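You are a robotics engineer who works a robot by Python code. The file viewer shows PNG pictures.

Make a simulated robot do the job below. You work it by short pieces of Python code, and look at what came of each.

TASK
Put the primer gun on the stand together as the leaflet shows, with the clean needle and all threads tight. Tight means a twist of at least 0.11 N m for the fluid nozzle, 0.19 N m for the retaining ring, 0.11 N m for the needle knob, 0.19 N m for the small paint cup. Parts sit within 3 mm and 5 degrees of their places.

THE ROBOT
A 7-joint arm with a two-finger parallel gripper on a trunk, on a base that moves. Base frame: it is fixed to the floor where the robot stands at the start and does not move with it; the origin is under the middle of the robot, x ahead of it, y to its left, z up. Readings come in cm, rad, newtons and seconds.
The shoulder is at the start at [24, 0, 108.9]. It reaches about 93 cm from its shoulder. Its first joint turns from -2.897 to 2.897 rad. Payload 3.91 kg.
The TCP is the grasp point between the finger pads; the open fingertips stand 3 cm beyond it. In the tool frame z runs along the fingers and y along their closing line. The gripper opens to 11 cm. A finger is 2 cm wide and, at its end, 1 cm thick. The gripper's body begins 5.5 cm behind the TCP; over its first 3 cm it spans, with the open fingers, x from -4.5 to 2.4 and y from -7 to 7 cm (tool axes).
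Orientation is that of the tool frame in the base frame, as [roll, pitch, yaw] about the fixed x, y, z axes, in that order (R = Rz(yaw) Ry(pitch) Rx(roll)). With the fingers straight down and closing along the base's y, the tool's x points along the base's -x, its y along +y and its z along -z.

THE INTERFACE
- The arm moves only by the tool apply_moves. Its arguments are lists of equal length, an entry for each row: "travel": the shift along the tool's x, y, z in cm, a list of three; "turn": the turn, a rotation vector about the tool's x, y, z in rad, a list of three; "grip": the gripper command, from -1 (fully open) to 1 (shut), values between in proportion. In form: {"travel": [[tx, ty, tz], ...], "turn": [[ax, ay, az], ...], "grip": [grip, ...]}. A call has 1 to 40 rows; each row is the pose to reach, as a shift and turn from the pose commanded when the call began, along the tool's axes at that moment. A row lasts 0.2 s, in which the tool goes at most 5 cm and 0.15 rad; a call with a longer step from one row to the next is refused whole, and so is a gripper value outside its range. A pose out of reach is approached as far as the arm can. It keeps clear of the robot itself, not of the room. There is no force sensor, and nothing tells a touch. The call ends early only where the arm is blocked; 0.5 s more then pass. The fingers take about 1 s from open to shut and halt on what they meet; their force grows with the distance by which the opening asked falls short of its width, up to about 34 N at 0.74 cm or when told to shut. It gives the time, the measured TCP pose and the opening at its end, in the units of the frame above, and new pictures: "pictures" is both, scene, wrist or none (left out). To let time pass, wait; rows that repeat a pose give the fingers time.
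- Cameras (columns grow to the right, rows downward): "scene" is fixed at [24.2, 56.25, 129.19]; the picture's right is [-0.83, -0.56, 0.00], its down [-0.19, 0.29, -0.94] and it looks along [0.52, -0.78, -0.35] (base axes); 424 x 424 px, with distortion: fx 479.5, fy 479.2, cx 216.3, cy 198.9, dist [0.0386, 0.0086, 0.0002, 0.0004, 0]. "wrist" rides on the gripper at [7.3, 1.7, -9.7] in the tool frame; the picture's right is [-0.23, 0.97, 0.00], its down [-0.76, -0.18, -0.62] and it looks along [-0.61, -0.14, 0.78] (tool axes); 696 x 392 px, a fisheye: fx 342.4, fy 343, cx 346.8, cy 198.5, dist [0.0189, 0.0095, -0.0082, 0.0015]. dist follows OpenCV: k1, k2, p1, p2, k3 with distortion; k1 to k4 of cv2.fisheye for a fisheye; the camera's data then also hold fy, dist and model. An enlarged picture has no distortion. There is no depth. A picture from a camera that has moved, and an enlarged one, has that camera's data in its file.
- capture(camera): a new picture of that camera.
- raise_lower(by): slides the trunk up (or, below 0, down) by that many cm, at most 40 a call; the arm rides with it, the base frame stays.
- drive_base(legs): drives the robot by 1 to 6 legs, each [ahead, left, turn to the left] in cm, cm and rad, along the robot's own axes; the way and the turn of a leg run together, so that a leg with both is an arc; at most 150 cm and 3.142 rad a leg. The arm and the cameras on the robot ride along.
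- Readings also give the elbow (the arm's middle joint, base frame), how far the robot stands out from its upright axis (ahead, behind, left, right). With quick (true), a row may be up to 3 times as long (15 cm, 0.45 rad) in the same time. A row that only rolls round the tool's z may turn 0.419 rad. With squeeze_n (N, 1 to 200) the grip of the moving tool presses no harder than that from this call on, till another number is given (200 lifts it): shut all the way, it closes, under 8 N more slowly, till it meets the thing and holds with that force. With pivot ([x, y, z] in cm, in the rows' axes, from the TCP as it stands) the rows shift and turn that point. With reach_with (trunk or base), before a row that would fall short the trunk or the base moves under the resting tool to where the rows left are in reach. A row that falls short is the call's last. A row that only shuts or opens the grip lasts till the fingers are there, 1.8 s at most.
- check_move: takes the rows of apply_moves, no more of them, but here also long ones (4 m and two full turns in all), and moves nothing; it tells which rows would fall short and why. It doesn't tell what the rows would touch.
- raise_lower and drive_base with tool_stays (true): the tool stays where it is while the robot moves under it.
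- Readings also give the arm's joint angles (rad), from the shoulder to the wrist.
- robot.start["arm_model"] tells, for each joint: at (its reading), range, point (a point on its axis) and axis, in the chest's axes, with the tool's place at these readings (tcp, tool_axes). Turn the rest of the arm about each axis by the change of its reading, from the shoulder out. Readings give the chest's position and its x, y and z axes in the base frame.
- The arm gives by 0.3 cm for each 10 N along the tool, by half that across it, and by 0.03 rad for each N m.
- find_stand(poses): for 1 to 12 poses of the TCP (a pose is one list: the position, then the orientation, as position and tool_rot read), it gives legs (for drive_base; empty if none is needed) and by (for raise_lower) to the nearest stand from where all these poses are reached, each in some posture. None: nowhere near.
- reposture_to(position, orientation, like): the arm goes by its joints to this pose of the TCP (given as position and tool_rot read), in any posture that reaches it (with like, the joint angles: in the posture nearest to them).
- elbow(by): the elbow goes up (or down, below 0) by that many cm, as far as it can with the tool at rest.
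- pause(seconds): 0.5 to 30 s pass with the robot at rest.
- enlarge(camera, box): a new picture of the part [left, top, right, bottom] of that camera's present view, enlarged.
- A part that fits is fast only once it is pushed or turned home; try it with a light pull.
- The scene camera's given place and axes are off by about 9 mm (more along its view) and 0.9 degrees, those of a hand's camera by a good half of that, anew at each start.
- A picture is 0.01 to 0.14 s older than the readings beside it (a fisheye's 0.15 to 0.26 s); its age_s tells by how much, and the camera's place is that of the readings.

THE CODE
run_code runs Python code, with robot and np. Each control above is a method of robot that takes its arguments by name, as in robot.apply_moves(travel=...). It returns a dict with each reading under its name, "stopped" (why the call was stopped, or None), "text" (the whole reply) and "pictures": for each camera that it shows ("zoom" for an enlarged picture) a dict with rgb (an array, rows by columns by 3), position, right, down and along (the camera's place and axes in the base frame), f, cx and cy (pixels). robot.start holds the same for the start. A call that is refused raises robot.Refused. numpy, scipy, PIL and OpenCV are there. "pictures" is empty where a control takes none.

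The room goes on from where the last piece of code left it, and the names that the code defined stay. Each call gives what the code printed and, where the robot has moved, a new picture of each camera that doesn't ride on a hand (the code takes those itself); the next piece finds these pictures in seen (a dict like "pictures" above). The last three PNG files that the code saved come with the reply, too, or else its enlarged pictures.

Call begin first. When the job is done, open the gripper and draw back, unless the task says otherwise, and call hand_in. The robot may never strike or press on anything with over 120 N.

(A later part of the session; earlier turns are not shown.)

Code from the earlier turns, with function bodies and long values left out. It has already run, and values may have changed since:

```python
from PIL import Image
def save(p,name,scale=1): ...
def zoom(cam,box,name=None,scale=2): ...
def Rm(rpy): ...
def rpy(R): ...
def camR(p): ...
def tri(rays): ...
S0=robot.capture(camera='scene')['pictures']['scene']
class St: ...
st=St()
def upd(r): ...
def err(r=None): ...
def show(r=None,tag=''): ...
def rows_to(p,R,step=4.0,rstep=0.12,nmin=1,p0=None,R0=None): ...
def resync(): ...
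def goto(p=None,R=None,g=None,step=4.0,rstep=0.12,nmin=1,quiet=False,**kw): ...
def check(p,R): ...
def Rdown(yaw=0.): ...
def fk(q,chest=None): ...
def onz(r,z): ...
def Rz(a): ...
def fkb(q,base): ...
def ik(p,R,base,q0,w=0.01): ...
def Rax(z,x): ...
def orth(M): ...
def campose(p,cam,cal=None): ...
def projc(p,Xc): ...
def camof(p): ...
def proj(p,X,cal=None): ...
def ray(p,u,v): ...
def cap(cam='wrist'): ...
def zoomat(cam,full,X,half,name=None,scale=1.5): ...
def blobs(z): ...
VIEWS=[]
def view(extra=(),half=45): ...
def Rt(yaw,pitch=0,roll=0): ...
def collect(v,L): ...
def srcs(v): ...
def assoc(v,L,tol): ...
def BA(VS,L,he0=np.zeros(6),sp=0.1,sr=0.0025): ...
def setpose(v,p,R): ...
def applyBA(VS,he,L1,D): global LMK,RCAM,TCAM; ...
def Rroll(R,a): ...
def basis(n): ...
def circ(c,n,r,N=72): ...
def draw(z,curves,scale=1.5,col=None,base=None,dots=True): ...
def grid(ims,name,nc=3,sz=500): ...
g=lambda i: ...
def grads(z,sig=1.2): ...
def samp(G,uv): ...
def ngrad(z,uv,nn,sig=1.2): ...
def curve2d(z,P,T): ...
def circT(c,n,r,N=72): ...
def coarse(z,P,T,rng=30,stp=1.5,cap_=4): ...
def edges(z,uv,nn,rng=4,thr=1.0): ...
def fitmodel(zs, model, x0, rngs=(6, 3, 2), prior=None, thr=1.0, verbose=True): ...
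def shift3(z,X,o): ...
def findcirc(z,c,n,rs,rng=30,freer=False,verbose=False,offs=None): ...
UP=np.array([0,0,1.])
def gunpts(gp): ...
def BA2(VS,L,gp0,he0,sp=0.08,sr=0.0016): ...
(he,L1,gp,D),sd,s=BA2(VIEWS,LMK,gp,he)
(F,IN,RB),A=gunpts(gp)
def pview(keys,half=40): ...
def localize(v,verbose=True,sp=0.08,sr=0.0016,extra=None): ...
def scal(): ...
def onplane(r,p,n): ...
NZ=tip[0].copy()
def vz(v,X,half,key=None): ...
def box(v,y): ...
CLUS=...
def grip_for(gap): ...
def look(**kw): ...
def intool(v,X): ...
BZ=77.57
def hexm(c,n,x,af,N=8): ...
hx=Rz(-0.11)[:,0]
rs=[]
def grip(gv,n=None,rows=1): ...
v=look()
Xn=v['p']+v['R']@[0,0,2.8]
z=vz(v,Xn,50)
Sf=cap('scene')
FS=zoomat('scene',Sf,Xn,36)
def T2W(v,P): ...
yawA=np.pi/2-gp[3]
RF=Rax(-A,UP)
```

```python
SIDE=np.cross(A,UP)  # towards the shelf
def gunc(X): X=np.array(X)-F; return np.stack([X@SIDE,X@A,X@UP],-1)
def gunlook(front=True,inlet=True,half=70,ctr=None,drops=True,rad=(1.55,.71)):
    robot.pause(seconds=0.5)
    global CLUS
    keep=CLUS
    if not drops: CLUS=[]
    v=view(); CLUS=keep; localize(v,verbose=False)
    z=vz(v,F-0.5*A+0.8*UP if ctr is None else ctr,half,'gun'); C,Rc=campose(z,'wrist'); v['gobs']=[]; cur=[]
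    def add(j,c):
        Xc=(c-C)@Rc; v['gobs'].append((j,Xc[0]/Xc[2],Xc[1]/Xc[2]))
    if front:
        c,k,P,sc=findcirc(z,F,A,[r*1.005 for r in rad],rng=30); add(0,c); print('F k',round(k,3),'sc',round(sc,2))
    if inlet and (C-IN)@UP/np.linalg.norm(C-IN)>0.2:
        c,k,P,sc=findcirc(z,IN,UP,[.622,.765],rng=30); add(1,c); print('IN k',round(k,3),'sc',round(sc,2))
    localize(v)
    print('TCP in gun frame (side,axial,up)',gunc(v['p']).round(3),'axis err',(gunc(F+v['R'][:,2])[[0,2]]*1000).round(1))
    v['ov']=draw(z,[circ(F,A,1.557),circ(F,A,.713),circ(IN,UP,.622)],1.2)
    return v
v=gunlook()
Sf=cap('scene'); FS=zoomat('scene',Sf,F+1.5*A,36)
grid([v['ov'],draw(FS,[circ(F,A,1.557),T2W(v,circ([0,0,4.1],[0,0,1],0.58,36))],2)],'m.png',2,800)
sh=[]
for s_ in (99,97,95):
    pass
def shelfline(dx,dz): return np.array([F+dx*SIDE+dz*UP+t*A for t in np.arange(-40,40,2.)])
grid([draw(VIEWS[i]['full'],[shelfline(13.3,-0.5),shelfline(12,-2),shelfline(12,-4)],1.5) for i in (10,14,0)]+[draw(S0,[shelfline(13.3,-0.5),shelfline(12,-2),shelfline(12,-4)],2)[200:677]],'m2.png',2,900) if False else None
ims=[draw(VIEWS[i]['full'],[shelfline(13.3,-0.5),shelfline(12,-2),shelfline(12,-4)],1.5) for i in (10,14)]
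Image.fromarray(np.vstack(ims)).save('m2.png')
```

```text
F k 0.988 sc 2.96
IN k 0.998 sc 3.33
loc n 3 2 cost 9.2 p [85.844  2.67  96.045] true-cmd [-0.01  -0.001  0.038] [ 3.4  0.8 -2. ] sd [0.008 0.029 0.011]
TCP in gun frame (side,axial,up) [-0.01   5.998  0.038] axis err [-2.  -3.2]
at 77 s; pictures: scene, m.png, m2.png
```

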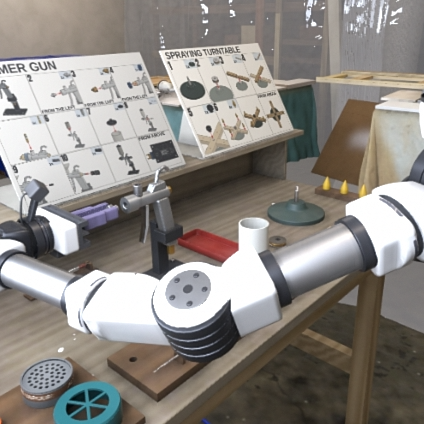

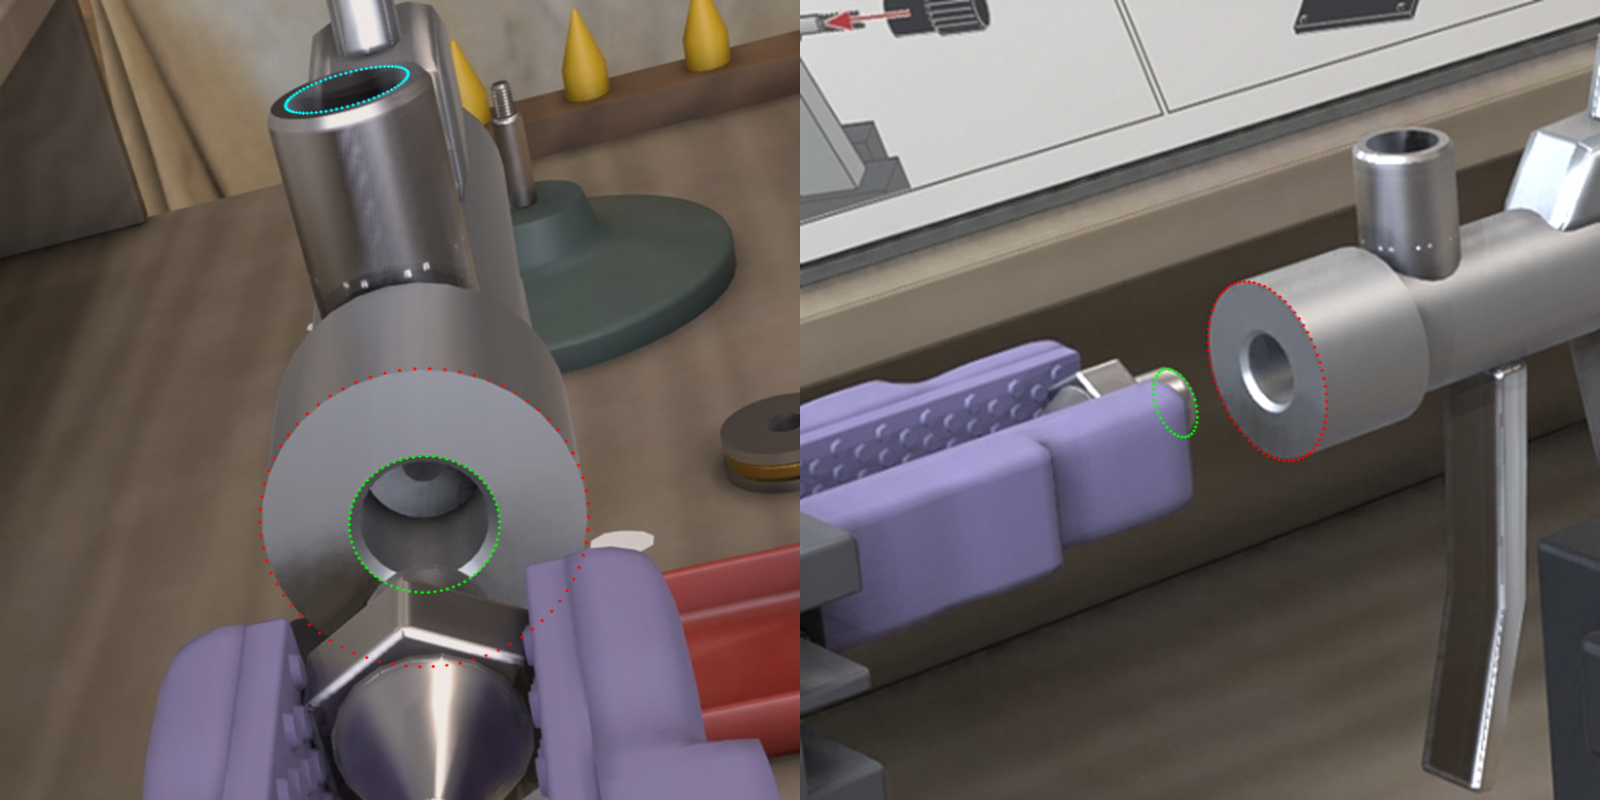

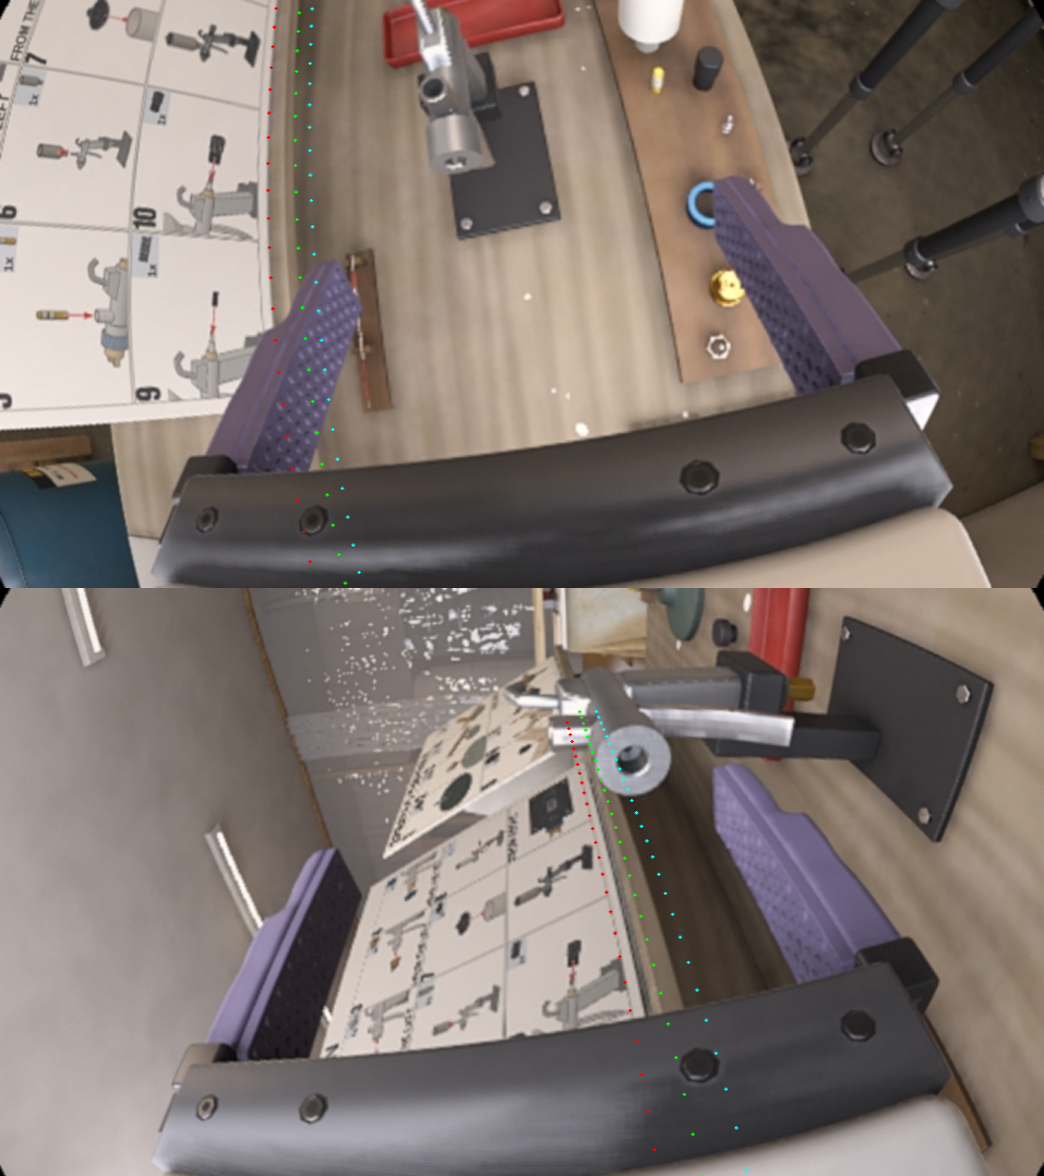

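```python
OFF=np.zeros(3)
def fpose(s,phi,off=None): return F+s*A+(OFF if off is None else off), Rroll(RF,phi)
goto(*fpose(4.7,-0.95),step=0.5,rstep=0.15)
v=gunlook()
Sf=cap('scene'); FS=zoomat('scene',Sf,F+1.5*A,36)
grid([v['ov'],draw(FS,[circ(F,A,1.557),T2W(v,circ([0,0,4.1],[0,0,1],0.58,36))],2)],'m.png',2,800)
```

```text
t 78.9 pos [85.65, 1.43, 96.05] dp [-0.04  0.05  0.04] dr(tool) [ 0.003 -0.001 -0.002] gap 1.75 q [-1.108, 1.292, 1.468, 1.023, 0.298, 1.677, 0.679] elb [52.3, 18.95, 99.24] 
F k 0.991 sc 2.13
loc n 0 1 cost 2.8 p [85.688  1.434 96.057] true-cmd [-0.004  0.053  0.051] [ 1.9 -0.4 -0.2] sd [0.026 0.049 0.023]
TCP in gun frame (side,axial,up) [-0.011  4.752  0.051] axis err [-0.2 -2. ]
at 79 s; pictures: scene, m.png
```

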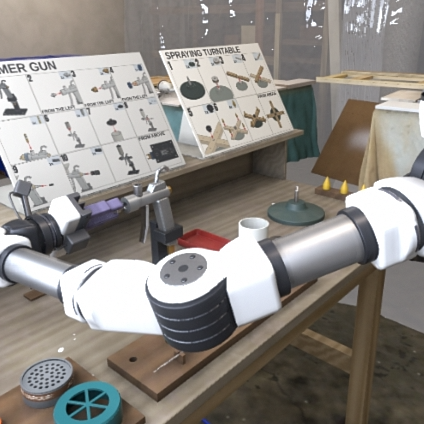

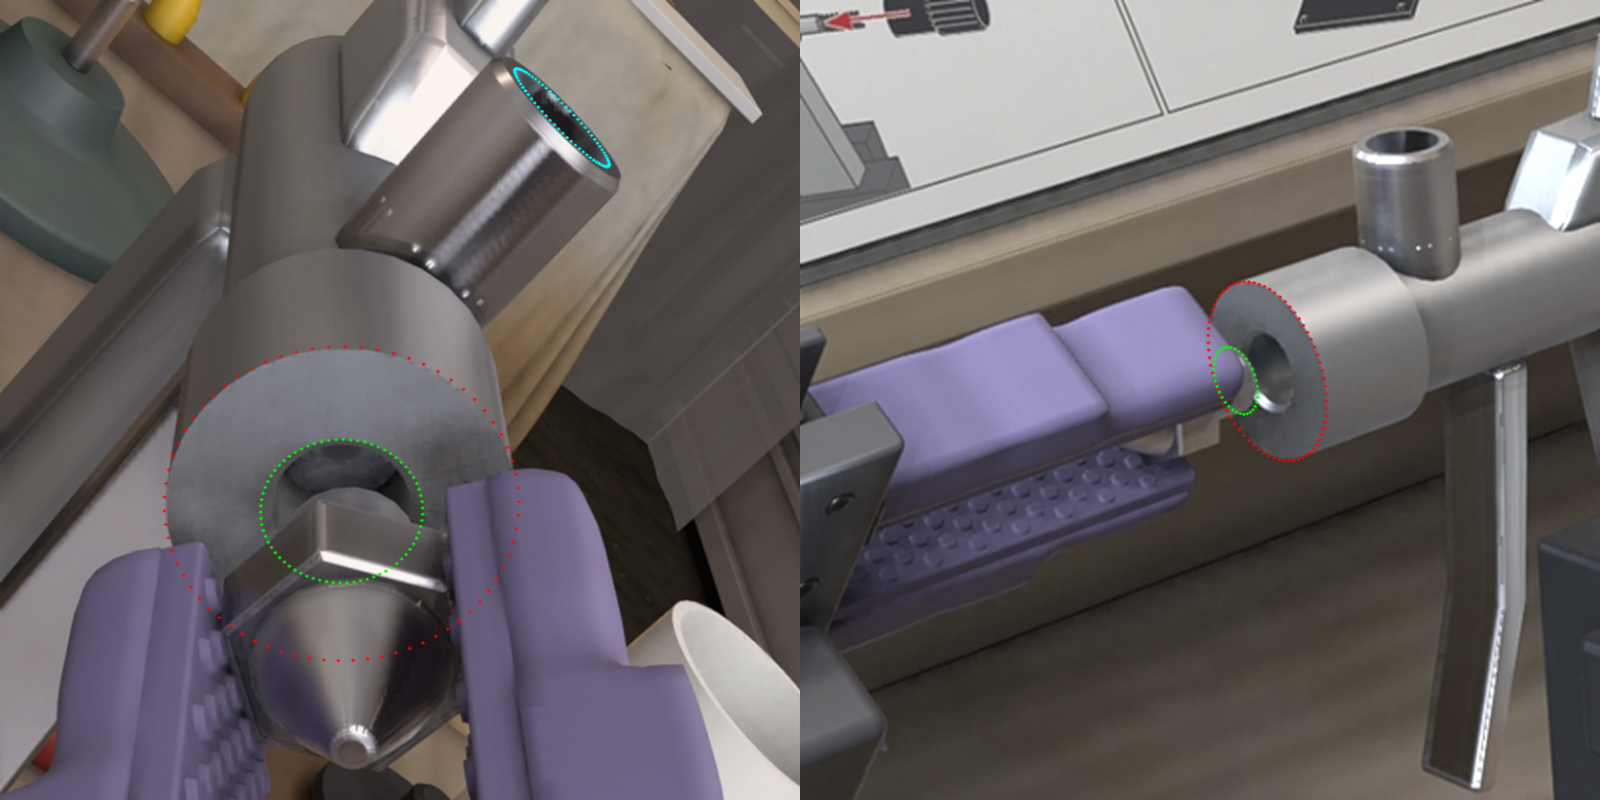

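```python
WF=dict(VIEWS[-1]['full']); WF['Ctrue']=TCAM; WF['Rtrue']=RCAM
ZT=np.array([0,0,1.])
def tz(X,half=60):
    z=zoomat('wrist',WF,X,half); z['Ctrue']=TCAM; z['Rtrue']=RCAM; return z
def onaxis(c):
    d=c-TCAM; t=-TCAM[0]/d[0]; return TCAM+t*d
def facein(s,half=60,rad=(1.557,),rng=30,pause=True):
    if pause: robot.pause(seconds=0.5)
    z=tz([0,0,s-0.3],half); c,k,P,sc=findcirc(z,[0,0,s],ZT,list(rad),rng=rng); c0=onaxis(c)
    print('  face at tool z %.3f y %.3f (k %.3f sc %.2f)'%(c0[2],c0[1],k,sc),'| read axial %.2f'%gunc(st.last['position'])[1],'cmd %.2f'%gunc(st.p)[1])
    z['ov']=draw(z,[P],1); z['c']=c0
    return z
OFF=np.array([0,0,-0.04]); ims=[]
for s_ in (4.3,4.1,3.9,3.7):
    goto(*fpose(s_,-0.95),nmin=2,quiet=True); z=facein(s_); ims.append(z['ov'])
    if z['c'][2]-s_>0.2: break
grid(ims,'m.png',2,600)
```

```text
face at tool z 4.298 y 0.069 (k 0.991 sc 1.93) | read axial 4.28 cmd 4.30
  face at tool z 4.214 y 0.015 (k 0.994 sc 1.77) | read axial 4.20 cmd 4.10
  face at tool z 4.034 y 0.074 (k 0.989 sc 1.90) | read axial 3.90 cmd 3.90
  face at tool z 3.823 y 0.061 (k 0.995 sc 1.94) | read axial 3.82 cmd 3.70
at 84 s; pictures: scene, m.png
```

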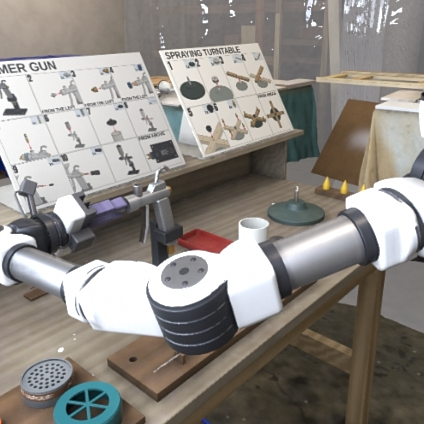

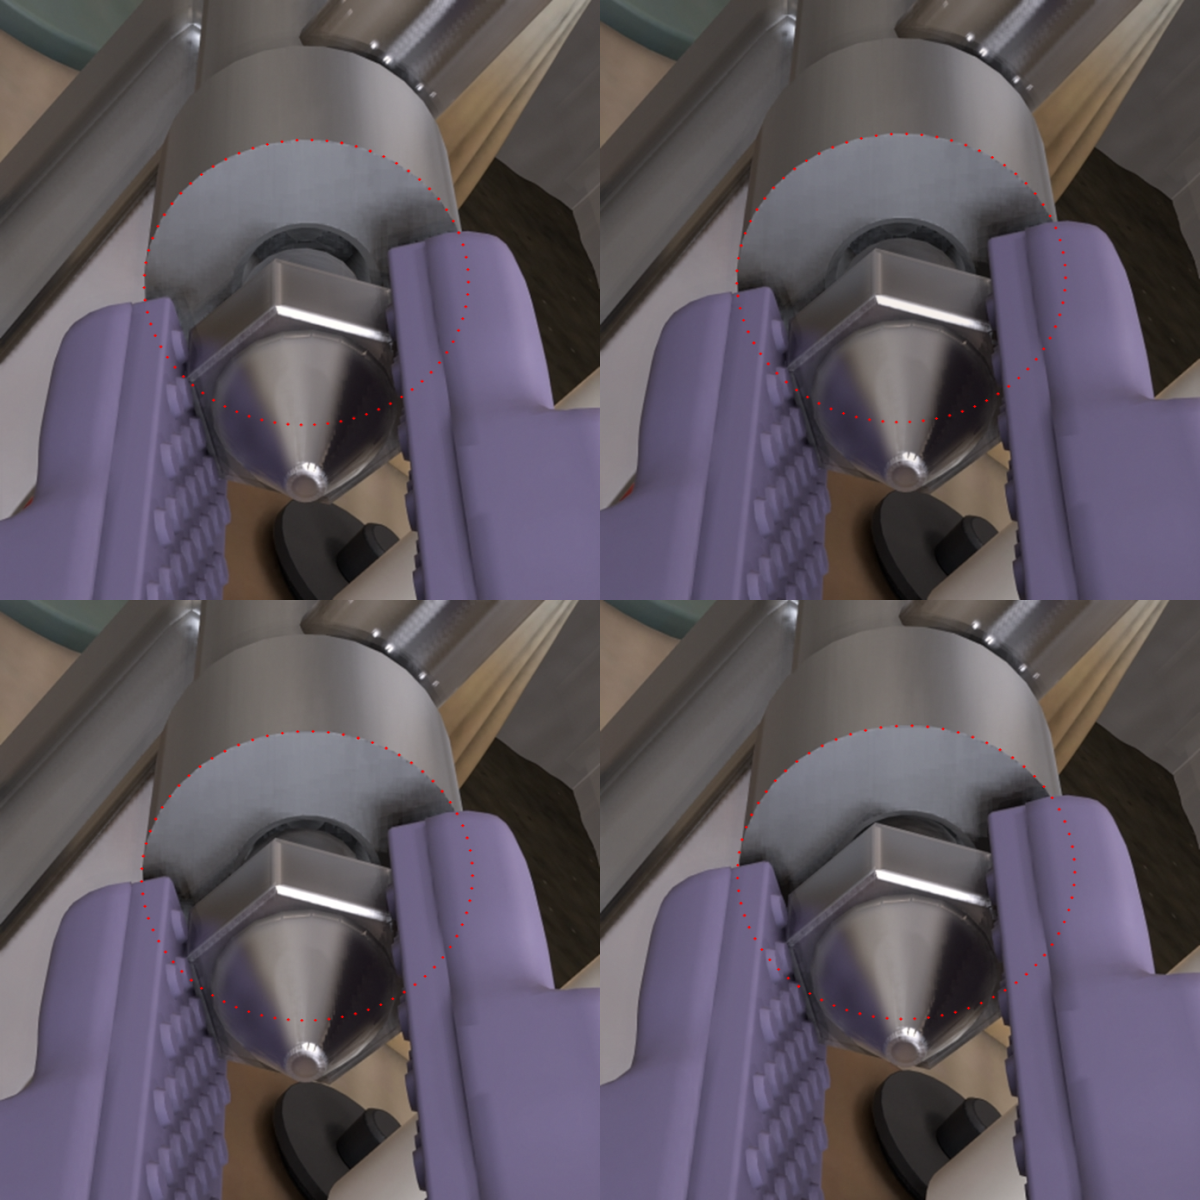

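```python
ims=[]
for s_ in (3.55,3.4,3.25):
    goto(*fpose(s_,-0.95),nmin=2,quiet=True); z=facein(s_+0.12); ims.append(z['ov'])
    if z['c'][2]-s_>0.27: break
grid(ims,'m.png',3,600)
```

```text
face at tool z 3.708 y 0.059 (k 1.001 sc 1.89) | read axial 3.71 cmd 3.55
  face at tool z 3.524 y 0.020 (k 0.994 sc 2.06) | read axial 3.56 cmd 3.40
  face at tool z 3.464 y 0.016 (k 1.005 sc 1.90) | read axial 3.56 cmd 3.25
at 87 s; pictures: scene, m.png
```

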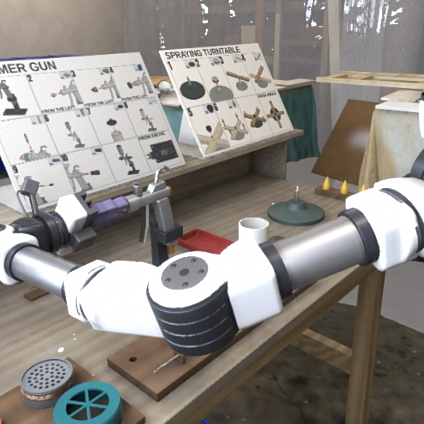

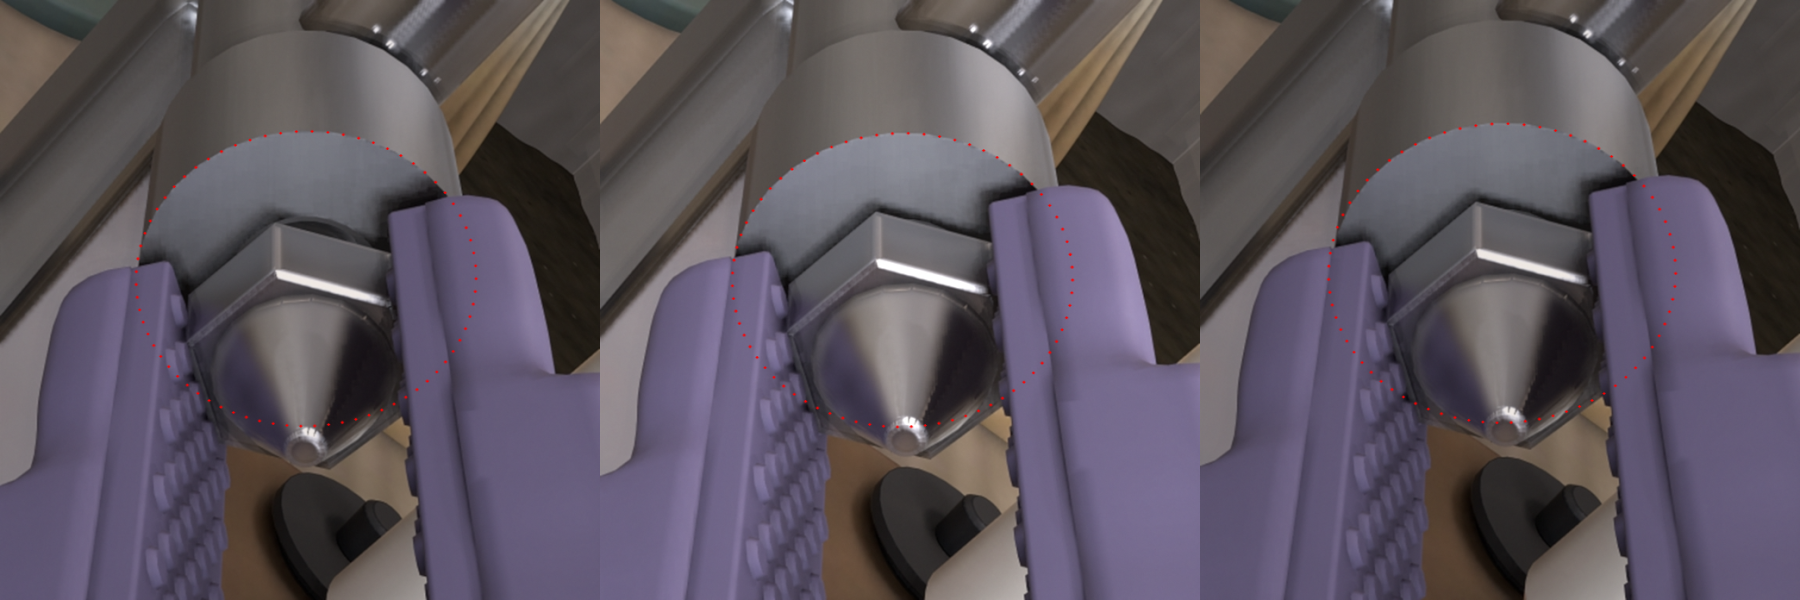

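```python
ims=[]
for ph in (-0.2,0.55,1.3):
    goto(*fpose(3.25,ph),rstep=0.15); z=facein(3.45); ims.append(z['ov'])
grid(ims,'m.png',3,600)
```

```text
t 88.6 pos [85.51, 0.25, 95.94] dp [-0.    0.31 -0.03] dr(tool) [ 0.001 -0.     0.001] gap 1.75 q [-1.098, 1.196, 1.312, 1.07, 0.449, 1.672, 1.337] elb [52.11, 17.98, 96.41] 
  face at tool z 3.477 y 0.025 (k 1.001 sc 1.35) | read axial 3.56 cmd 3.25
 t 90.6 pos [85.53, 0.23, 95.95] dp [ 0.02  0.29 -0.02] dr(tool) [-0.    -0.001  0.001] gap 1.75 q [-1.065, 1.112, 1.15, 1.068, 0.588, 1.716, 2.012] elb [52.29, 16.93, 94.01] 
  face at tool z 3.461 y 0.023 (k 1.003 sc 1.60) | read axial 3.54 cmd 3.25
 t 92.6 pos [85.53, 0.22, 95.96] dp [ 0.02  0.28 -0.01] dr(tool) [ 0.001 -0.002  0.002] gap 1.75 q [-1.03, 1.047, 1.012, 1.07, 0.702, 1.756, 2.705] elb [52.37, 15.48, 92.29] 
  face at tool z 3.451 y 0.024 (k 1.003 sc 2.06) | read axial 3.53 cmd 3.25
at 93 s; pictures: scene, m.png
```

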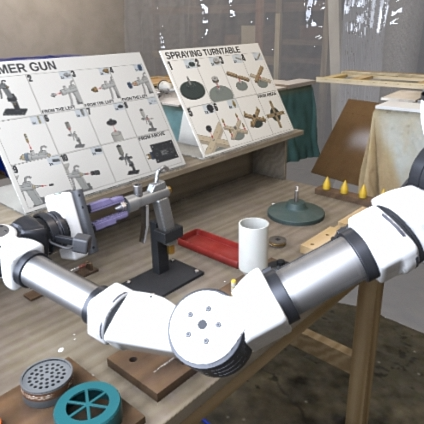

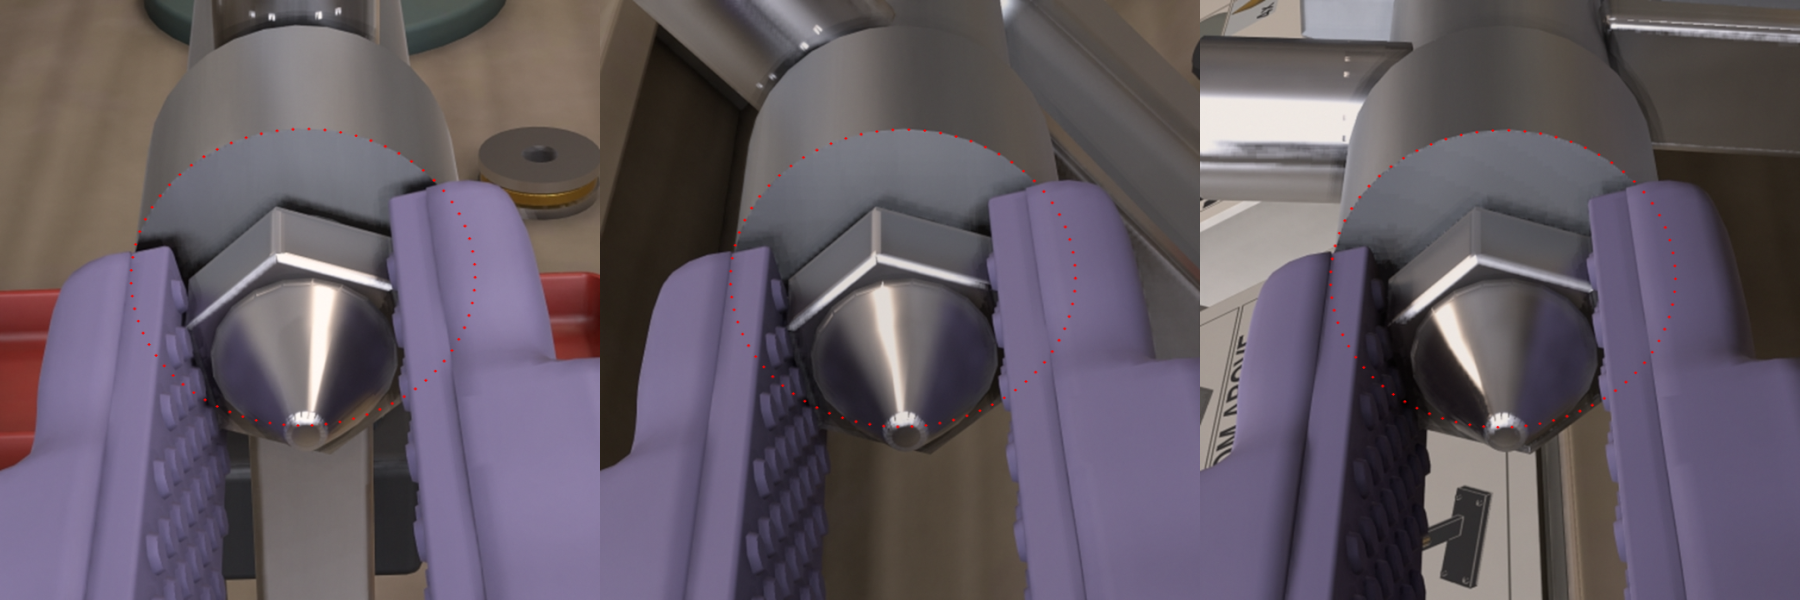

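```python
for s_ in (3.5,3.68):
    goto(*fpose(s_,1.3),nmin=2); z=facein(3.45)
save(z,'m.png')
```

```text
t 93.6 pos [85.53, 0.22, 95.96] dp [-0.01  0.03 -0.01] dr(tool) [ 0.001 -0.002  0.002] gap 1.75 q [-1.03, 1.047, 1.011, 1.07, 0.702, 1.756, 2.705] elb [52.38, 15.52, 92.43] 
  face at tool z 3.446 y 0.025 (k 1.004 sc 2.06) | read axial 3.53 cmd 3.50
 t 94.7 pos [85.53, 0.22, 95.96] dp [-0.04 -0.15 -0.01] dr(tool) [ 0.001 -0.001  0.002] gap 1.75 q [-1.028, 1.047, 1.011, 1.066, 0.7, 1.759, 2.707] elb [52.21, 15.43, 92.5] 
  face at tool z 3.450 y 0.025 (k 1.004 sc 2.07) | read axial 3.53 cmd 3.68
at 95 s; pictures: scene, m.png
```

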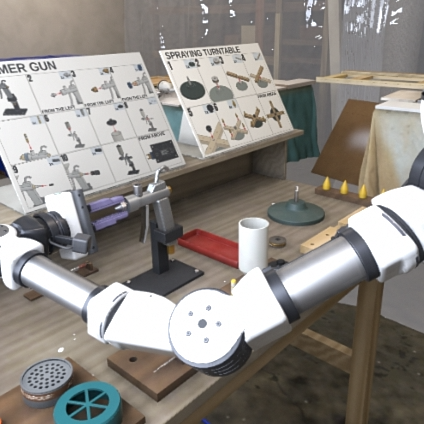

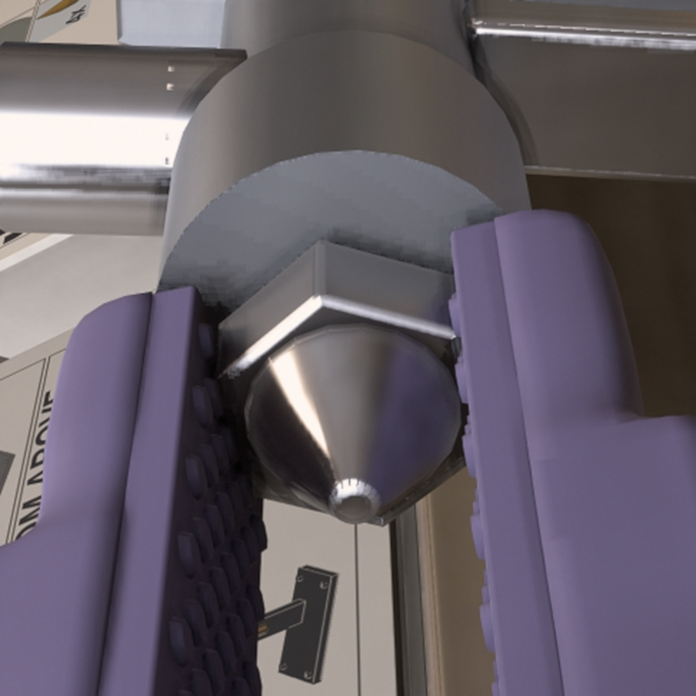

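```python
def nozmeas(zh,s,show_=True):
    # zh: guess of hex top z in tool frame
    z=facein(s,pause=True)
    # tip flat circle
    c,k,P,sc=findcirc(z,[0,0,zh-1.17],ZT,[0.11,0.16],rng=25); ct=onaxis(c)
    print('  tip z %.3f y %.3f  -> stands out %.3f (sc %.1f) gap %.2f dr %.4f'%(ct[2],ct[1],z['c'][2]-ct[2],sc,st.last['finger_gap'],err()[1][2]))
    z['ov']=draw(z,[P],1,base=z['ov']); z['out']=z['c'][2]-ct[2]
    return z
z=nozmeas(2.3,3.45); ims=[z['ov']]
goto(*fpose(3.45,1.3),nmin=2,quiet=True)
grip(grip_for(3.2))
P0=1.3-2*np.pi/3
goto(*fpose(3.25,P0),rstep=0.15)
z=nozmeas(2.1,3.25); ims.append(z['ov'])
grip(1,20)
z=nozmeas(2.1,3.25); ims.append(z['ov'])
goto(*fpose(3.2,1.3),rstep=0.15)
z=nozmeas(2.1,3.25); ims.append(z['ov'])
grid(ims,'m.png',2,600)
```

```text
face at tool z 3.451 y 0.025 (k 1.003 sc 2.05) | read axial 3.53 cmd 3.68
  tip z 1.186 y 0.027  -> stands out 2.265 (sc 2.9) gap 1.75 dr 0.0018
grip t 96.8 pos [85.59, 0.21, 95.96] dp [ 0.05  0.07 -0.01] dr(tool) [ 0.001 -0.002  0.002] gap 3.17 q [-1.031, 1.045, 1.011, 1.072, 0.702, 1.758, 2.705] elb [52.45, 15.36, 92.3] 
 t 100.0 pos [85.41, -0.19, 95.98] dp [-0.1  -0.13  0.01] dr(tool) [-0.002 -0.    -0.003] gap 3.17 q [-1.112, 1.264, 1.436, 1.072, 0.335, 1.642, 0.805] elb [51.93, 18.76, 98.3] 
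  face at tool z 3.245 y 0.047 (k 0.989 sc 2.36) | read axial 3.11 cmd 3.25
  tip z 0.971 y 0.046  -> stands out 2.274 (sc 3.0) gap 3.17 dr -0.0034
grip t 101.8 pos [85.4, -0.18, 96.01] dp [-0.11 -0.12  0.04] dr(tool) [-0.003  0.001 -0.   ] gap 1.74 q [-1.112, 1.262, 1.436, 1.072, 0.335, 1.642, 0.806] elb [51.93, 18.76, 98.3] 
  face at tool z 3.197 y 0.027 (k 0.999 sc 1.87) | read axial 3.11 cmd 3.25
  tip z 0.956 y 0.026  -> stands out 2.241 (sc 3.0) gap 1.74 dr -0.0004
 t 105.5 pos [85.38, -0.21, 96.02] dp [-0.13 -0.1   0.05] dr(tool) [-0.002  0.001 -0.001] gap 1.74 q [-1.025, 1.045, 1.004, 1.077, 0.705, 1.758, 2.695] elb [52.2, 15.41, 92.43] 
  face at tool z 3.156 y 0.025 (k 1.005 sc 2.06) | read axial 3.08 cmd 3.20
  tip z 0.952 y 0.032  -> stands out 2.203 (sc 2.9) gap 1.74 dr -0.0012
at 106 s; pictures: scene, m.png
```

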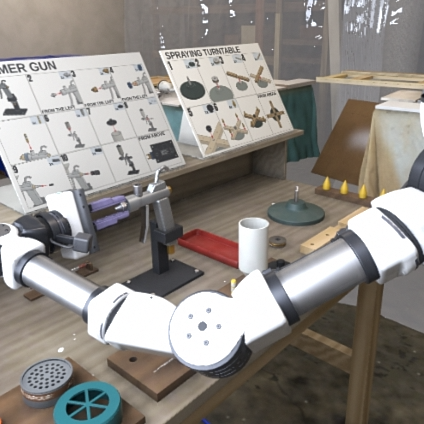

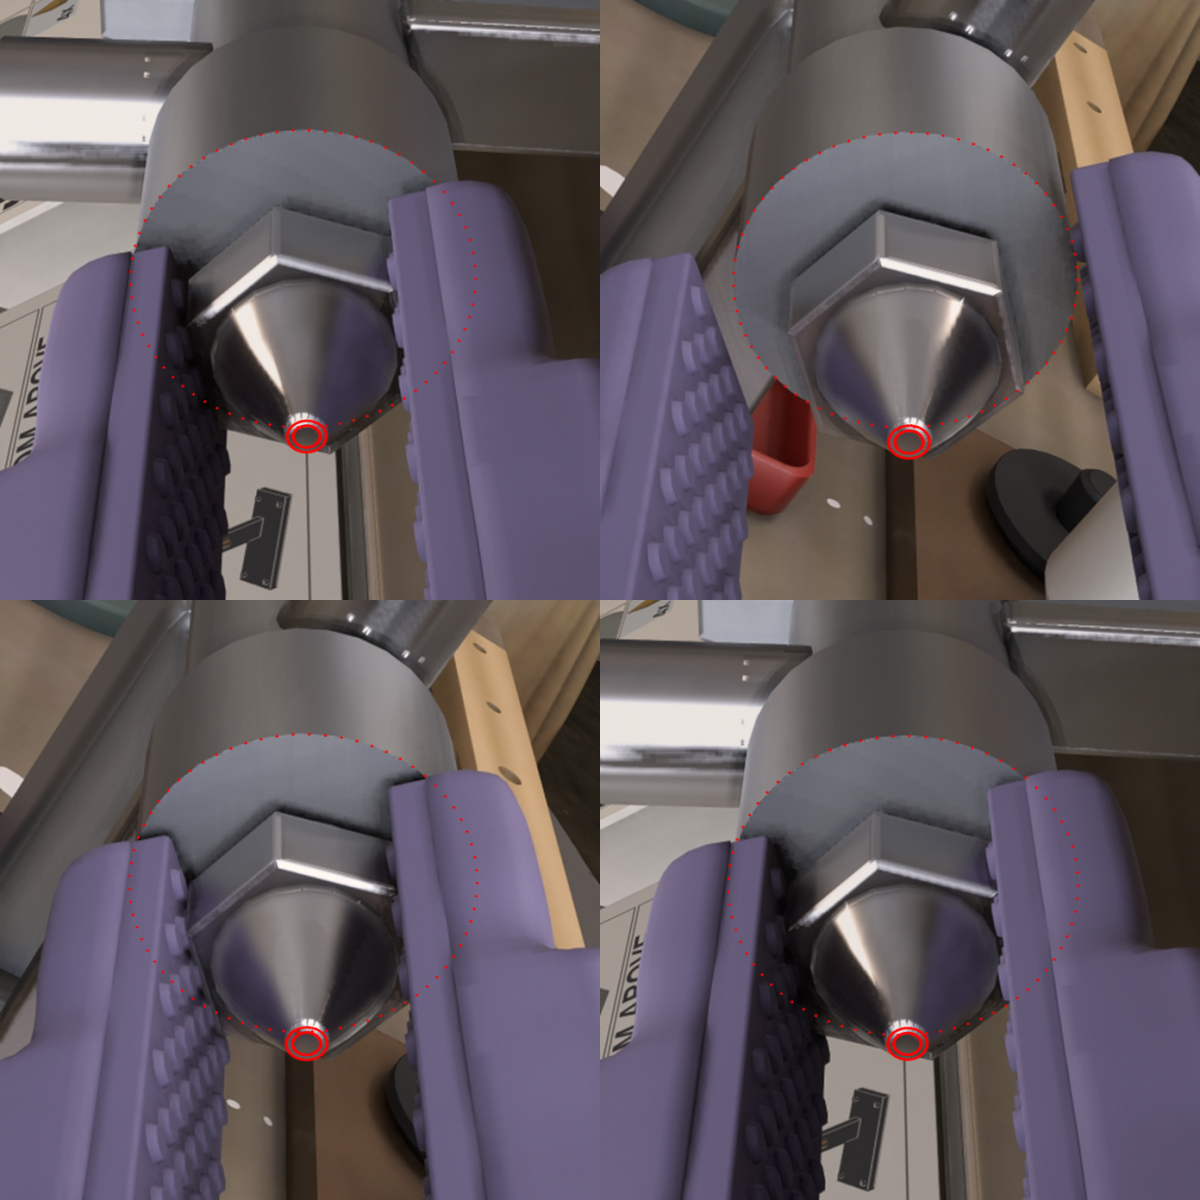

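```python
def hexang(z,zh,y=0.027):
    def model(x,z):
        c=np.array([x[1],y,zh]); xx=np.array([np.cos(x[0]),np.sin(x[0]),0])
        P1,T1=hexm(c+[0,0,0.8],ZT,xx,1.8,14); keep=P1[:,0]>0.55
        V=c+1.035*xx; P2=np.array([V+[0,0,t] for t in np.linspace(.15,.7,10)]); T2=np.tile(ZT,(10,1))
        P1,T1=P1[list(range(14))+list(range(70,84))],T1[list(range(14))+list(range(70,84))]
        return P1,T1
    x=fitmodel([z],model,[0,0],rngs=(8,4,2),verbose=False,thr=.5); return x[0]
def stroke(steps=3,s=3.25,n=20,stop=True):
    s0=gunc(st.p)[1]
    grip_(grip_for(3.2))
    goto(*fpose(s,P0),rstep=0.15,quiet=True)
    grip_(1,n); g0=st.last['finger_gap']
    for i in range(steps):
        f=(i+1)/steps
        goto(*fpose(s-0.05*f,P0+f*2*np.pi/3),rstep=0.12,quiet=True)
        print('   ph %.2f gap %.2f dr %.4f'%(P0+f*2*np.pi/3,st.last['finger_gap'],err()[1][2]))
        if stop and st.last['finger_gap']>g0+0.025: print('resists'); return True
    return False
def grip_(gv,n=None,rows=1):
    kw={} if n is None else {'squeeze_n':n}
    r=robot.apply_moves(travel=[[0,0,0]]*rows,turn=[[0,0,0]]*rows,grip=[gv]*rows,**kw); st.g=gv; upd(r)
    if r['stopped']: raise RuntimeError(r['stopped'])
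    return r
ims=[]
for k_ in range(4):
    t=stroke(4); z=nozmeas(2.3,3.2); print('hexang',hexang(z,z['c'][2]-z['out']+1.15)); ims.append(z['ov'])
    if t or z['out']<2.03: break
show(); grid(ims,'m.png',2,600)
```

```text
ph -0.27 gap 1.75 dr -0.0030
   ph 0.25 gap 1.75 dr -0.0000
   ph 0.78 gap 1.75 dr 0.0004
   ph 1.30 gap 1.75 dr -0.0012
  face at tool z 3.282 y 0.018 (k 0.991 sc 2.07) | read axial 3.15 cmd 3.20
  tip z 1.110 y 0.041  -> stands out 2.172 (sc 2.9) gap 1.75 dr -0.0012
hexang -0.001019718396077142
   ph -0.27 gap 1.77 dr 0.0020
   ph 0.25 gap 1.77 dr 0.0040
   ph 0.78 gap 1.77 dr 0.0004
   ph 1.30 gap 1.77 dr 0.0018
  face at tool z 3.350 y 0.011 (k 0.989 sc 1.99) | read axial 3.20 cmd 3.20
  tip z 1.158 y 0.012  -> stands out 2.192 (sc 3.0) gap 1.77 dr 0.0018
hexang -0.007140458635376777
   ph -0.27 gap 1.75 dr -0.0020
   ph 0.25 gap 1.75 dr -0.0000
   ph 0.78 gap 1.75 dr -0.0006
   ph 1.30 gap 1.75 dr 0.0018
  face at tool z 3.422 y 0.009 (k 0.989 sc 1.99) | read axial 3.26 cmd 3.20
  tip z 1.298 y 0.003  -> stands out 2.124 (sc 3.1) gap 1.75 dr 0.0018
hexang 0.0014236847433042384
   ph -0.27 gap 1.76 dr -0.0020
   ph 0.25 gap 1.76 dr 0.0010
   ph 0.78 gap 1.76 dr 0.0044
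   ph 1.30 gap 1.76 dr 0.0028
  face at tool z 3.395 y 0.008 (k 0.992 sc 2.04) | read axial 3.26 cmd 3.20
  tip z 1.343 y 0.002  -> stands out 2.053 (sc 3.0) gap 1.76 dr 0.0028
hexang 0.003265851479577827
 t 152.0 pos [85.54, -0.05, 95.96] dp [ 0.03  0.06 -0.01] dr(tool) [ 0.    -0.002  0.003] gap 1.76 q [-1.025, 1.04, 0.997, 1.075, 0.712, 1.758, 2.7] elb [52.77, 15.56, 92.29]
at 152 s; pictures: scene, m.png
```

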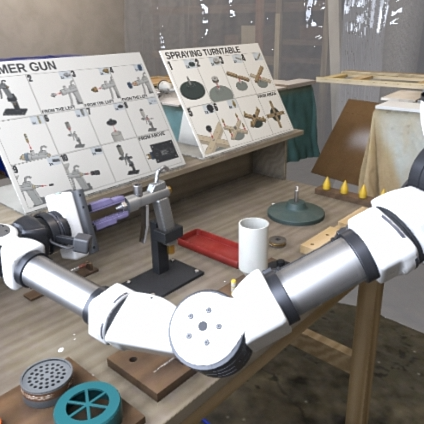

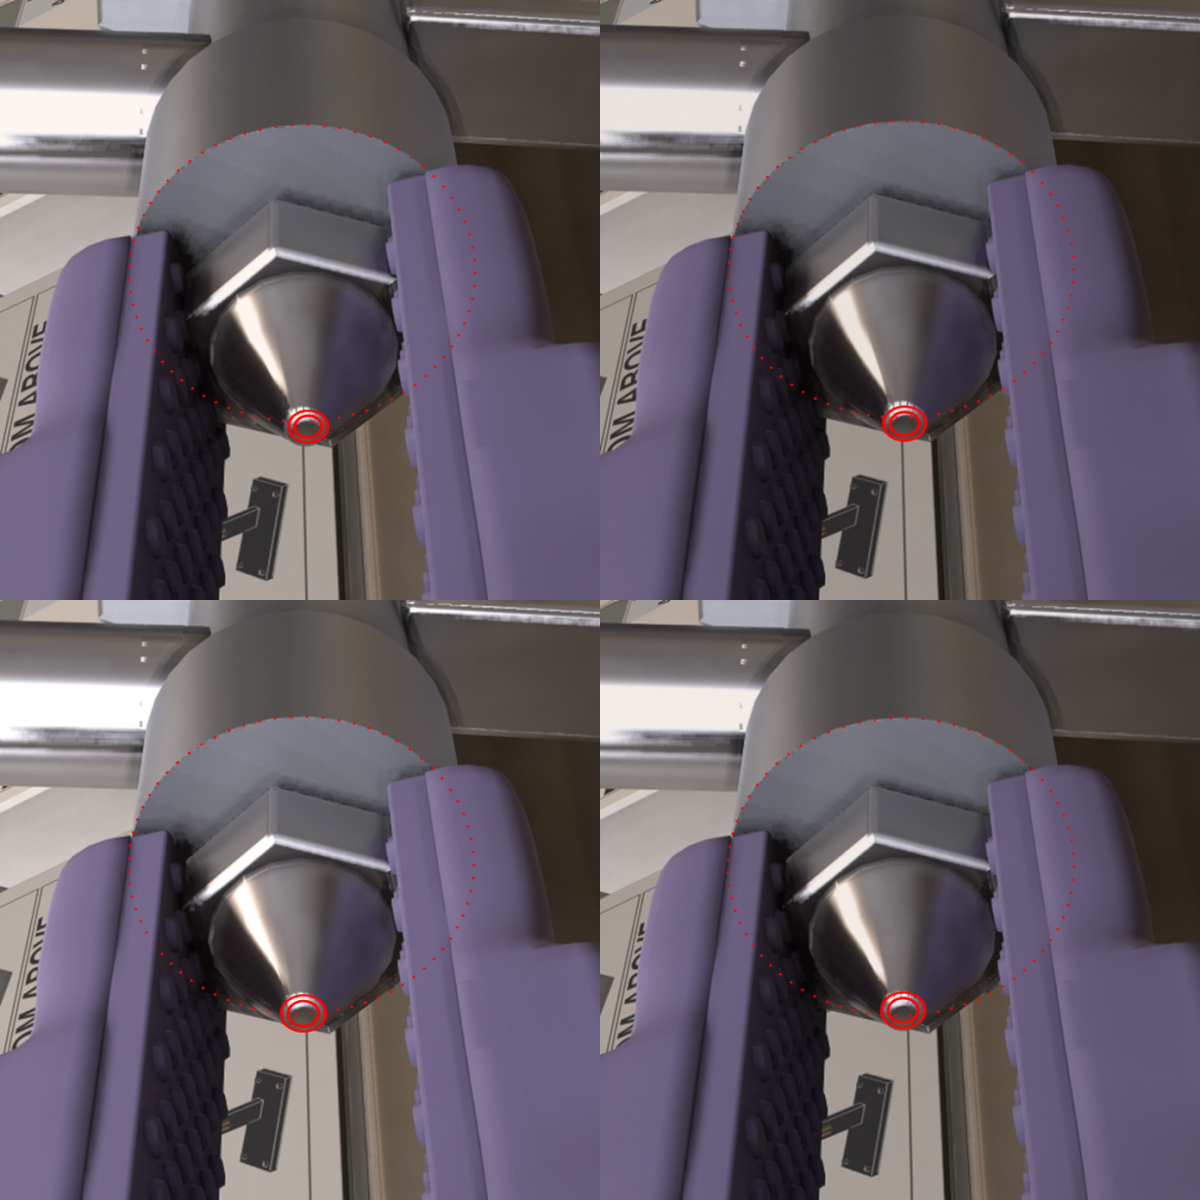

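```python
ims=[]
for k_ in range(4):
    t=stroke(10,s=3.18); z=nozmeas(2.4,3.25); print('hexang',hexang(z,z['c'][2]-z['out']+1.15)); ims.append(z['ov'])
    if t: break
show(); grid(ims,'m.png',2,600)
```

```text
ph -0.58 gap 1.74 dr 0.0012
   ph -0.38 gap 1.74 dr -0.0023
   ph -0.17 gap 1.74 dr 0.0003
   ph 0.04 gap 1.74 dr -0.0036
   ph 0.25 gap 1.74 dr -0.0020
   ph 0.46 gap 1.74 dr -0.0005
   ph 0.67 gap 1.74 dr 0.0031
   ph 0.88 gap 1.74 dr 0.0007
   ph 1.09 gap 1.74 dr -0.0008
   ph 1.30 gap 1.74 dr 0.0038
  face at tool z 3.340 y 0.005 (k 0.998 sc 2.03) | read axial 3.22 cmd 3.13
  tip z 1.320 y 0.002  -> stands out 2.020 (sc 3.0) gap 1.74 dr 0.0038
hexang 0.005974390064215968
   ph -0.58 gap 1.77 dr -0.0018
   ph -0.38 gap 1.77 dr -0.0013
   ph -0.17 gap 1.77 dr -0.0007
   ph 0.04 gap 1.77 dr 0.0004
   ph 0.25 gap 1.77 dr -0.0030
   ph 0.46 gap 1.77 dr -0.0014
   ph 0.67 gap 1.77 dr -0.0009
   ph 0.88 gap 1.77 dr 0.0027
   ph 1.09 gap 1.77 dr 0.0022
   ph 1.30 gap 1.77 dr 0.0038
  face at tool z 3.239 y 0.025 (k 1.000 sc 2.11) | read axial 3.18 cmd 3.13
  tip z 1.294 y 0.019  -> stands out 1.945 (sc 2.9) gap 1.77 dr 0.0038
hexang -0.023842362267278365
   ph -0.58 gap 1.77 dr -0.0008
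   ph -0.38 gap 1.77 dr -0.0013
   ph -0.17 gap 1.77 dr -0.0027
   ph 0.04 gap 1.77 dr -0.0026
   ph 0.25 gap 1.77 dr -0.0020
   ph 0.46 gap 1.77 dr -0.0024
   ph 0.67 gap 1.77 dr 0.0001
   ph 0.88 gap 1.77 dr -0.0013
   ph 1.09 gap 1.77 dr 0.0012
   ph 1.30 gap 1.77 dr 0.0018
  face at tool z 3.365 y 0.010 (k 0.992 sc 2.21) | read axial 3.20 cmd 3.13
  tip z 1.330 y 0.016  -> stands out 2.034 (sc 3.0) gap 1.77 dr 0.0018
hexang -0.000384497702720819
   ph -0.58 gap 1.74 dr -0.0028
   ph -0.38 gap 1.74 dr -0.0013
   ph -0.17 gap 1.74 dr 0.0003
   ph 0.04 gap 1.74 dr 0.0034
   ph 0.25 gap 1.74 dr 0.0050
   ph 0.46 gap 1.74 dr 0.0046
   ph 0.67 gap 1.74 dr 0.0011
   ph 0.88 gap 1.74 dr 0.0057
   ph 1.09 gap 1.74 dr 0.0012
   ph 1.30 gap 1.74 dr 0.0018
  face at tool z 3.378 y 0.010 (k 0.983 sc 1.99) | read axial 3.23 cmd 3.13
  tip z 1.370 y 0.014  -> stands out 2.008 (sc 3.0) gap 1.74 dr 0.0018
hexang -0.007333517672940337
 t 203.3 pos [85.56, -0.08, 95.99] dp [0.06 0.1  0.02] dr(tool) [-0.001 -0.003  0.002] gap 1.74 q [-1.021, 1.037, 0.983, 1.077, 0.723, 1.761, 2.688] elb [52.53, 15.08, 92.38]
at 204 s; pictures: scene, m.png
```

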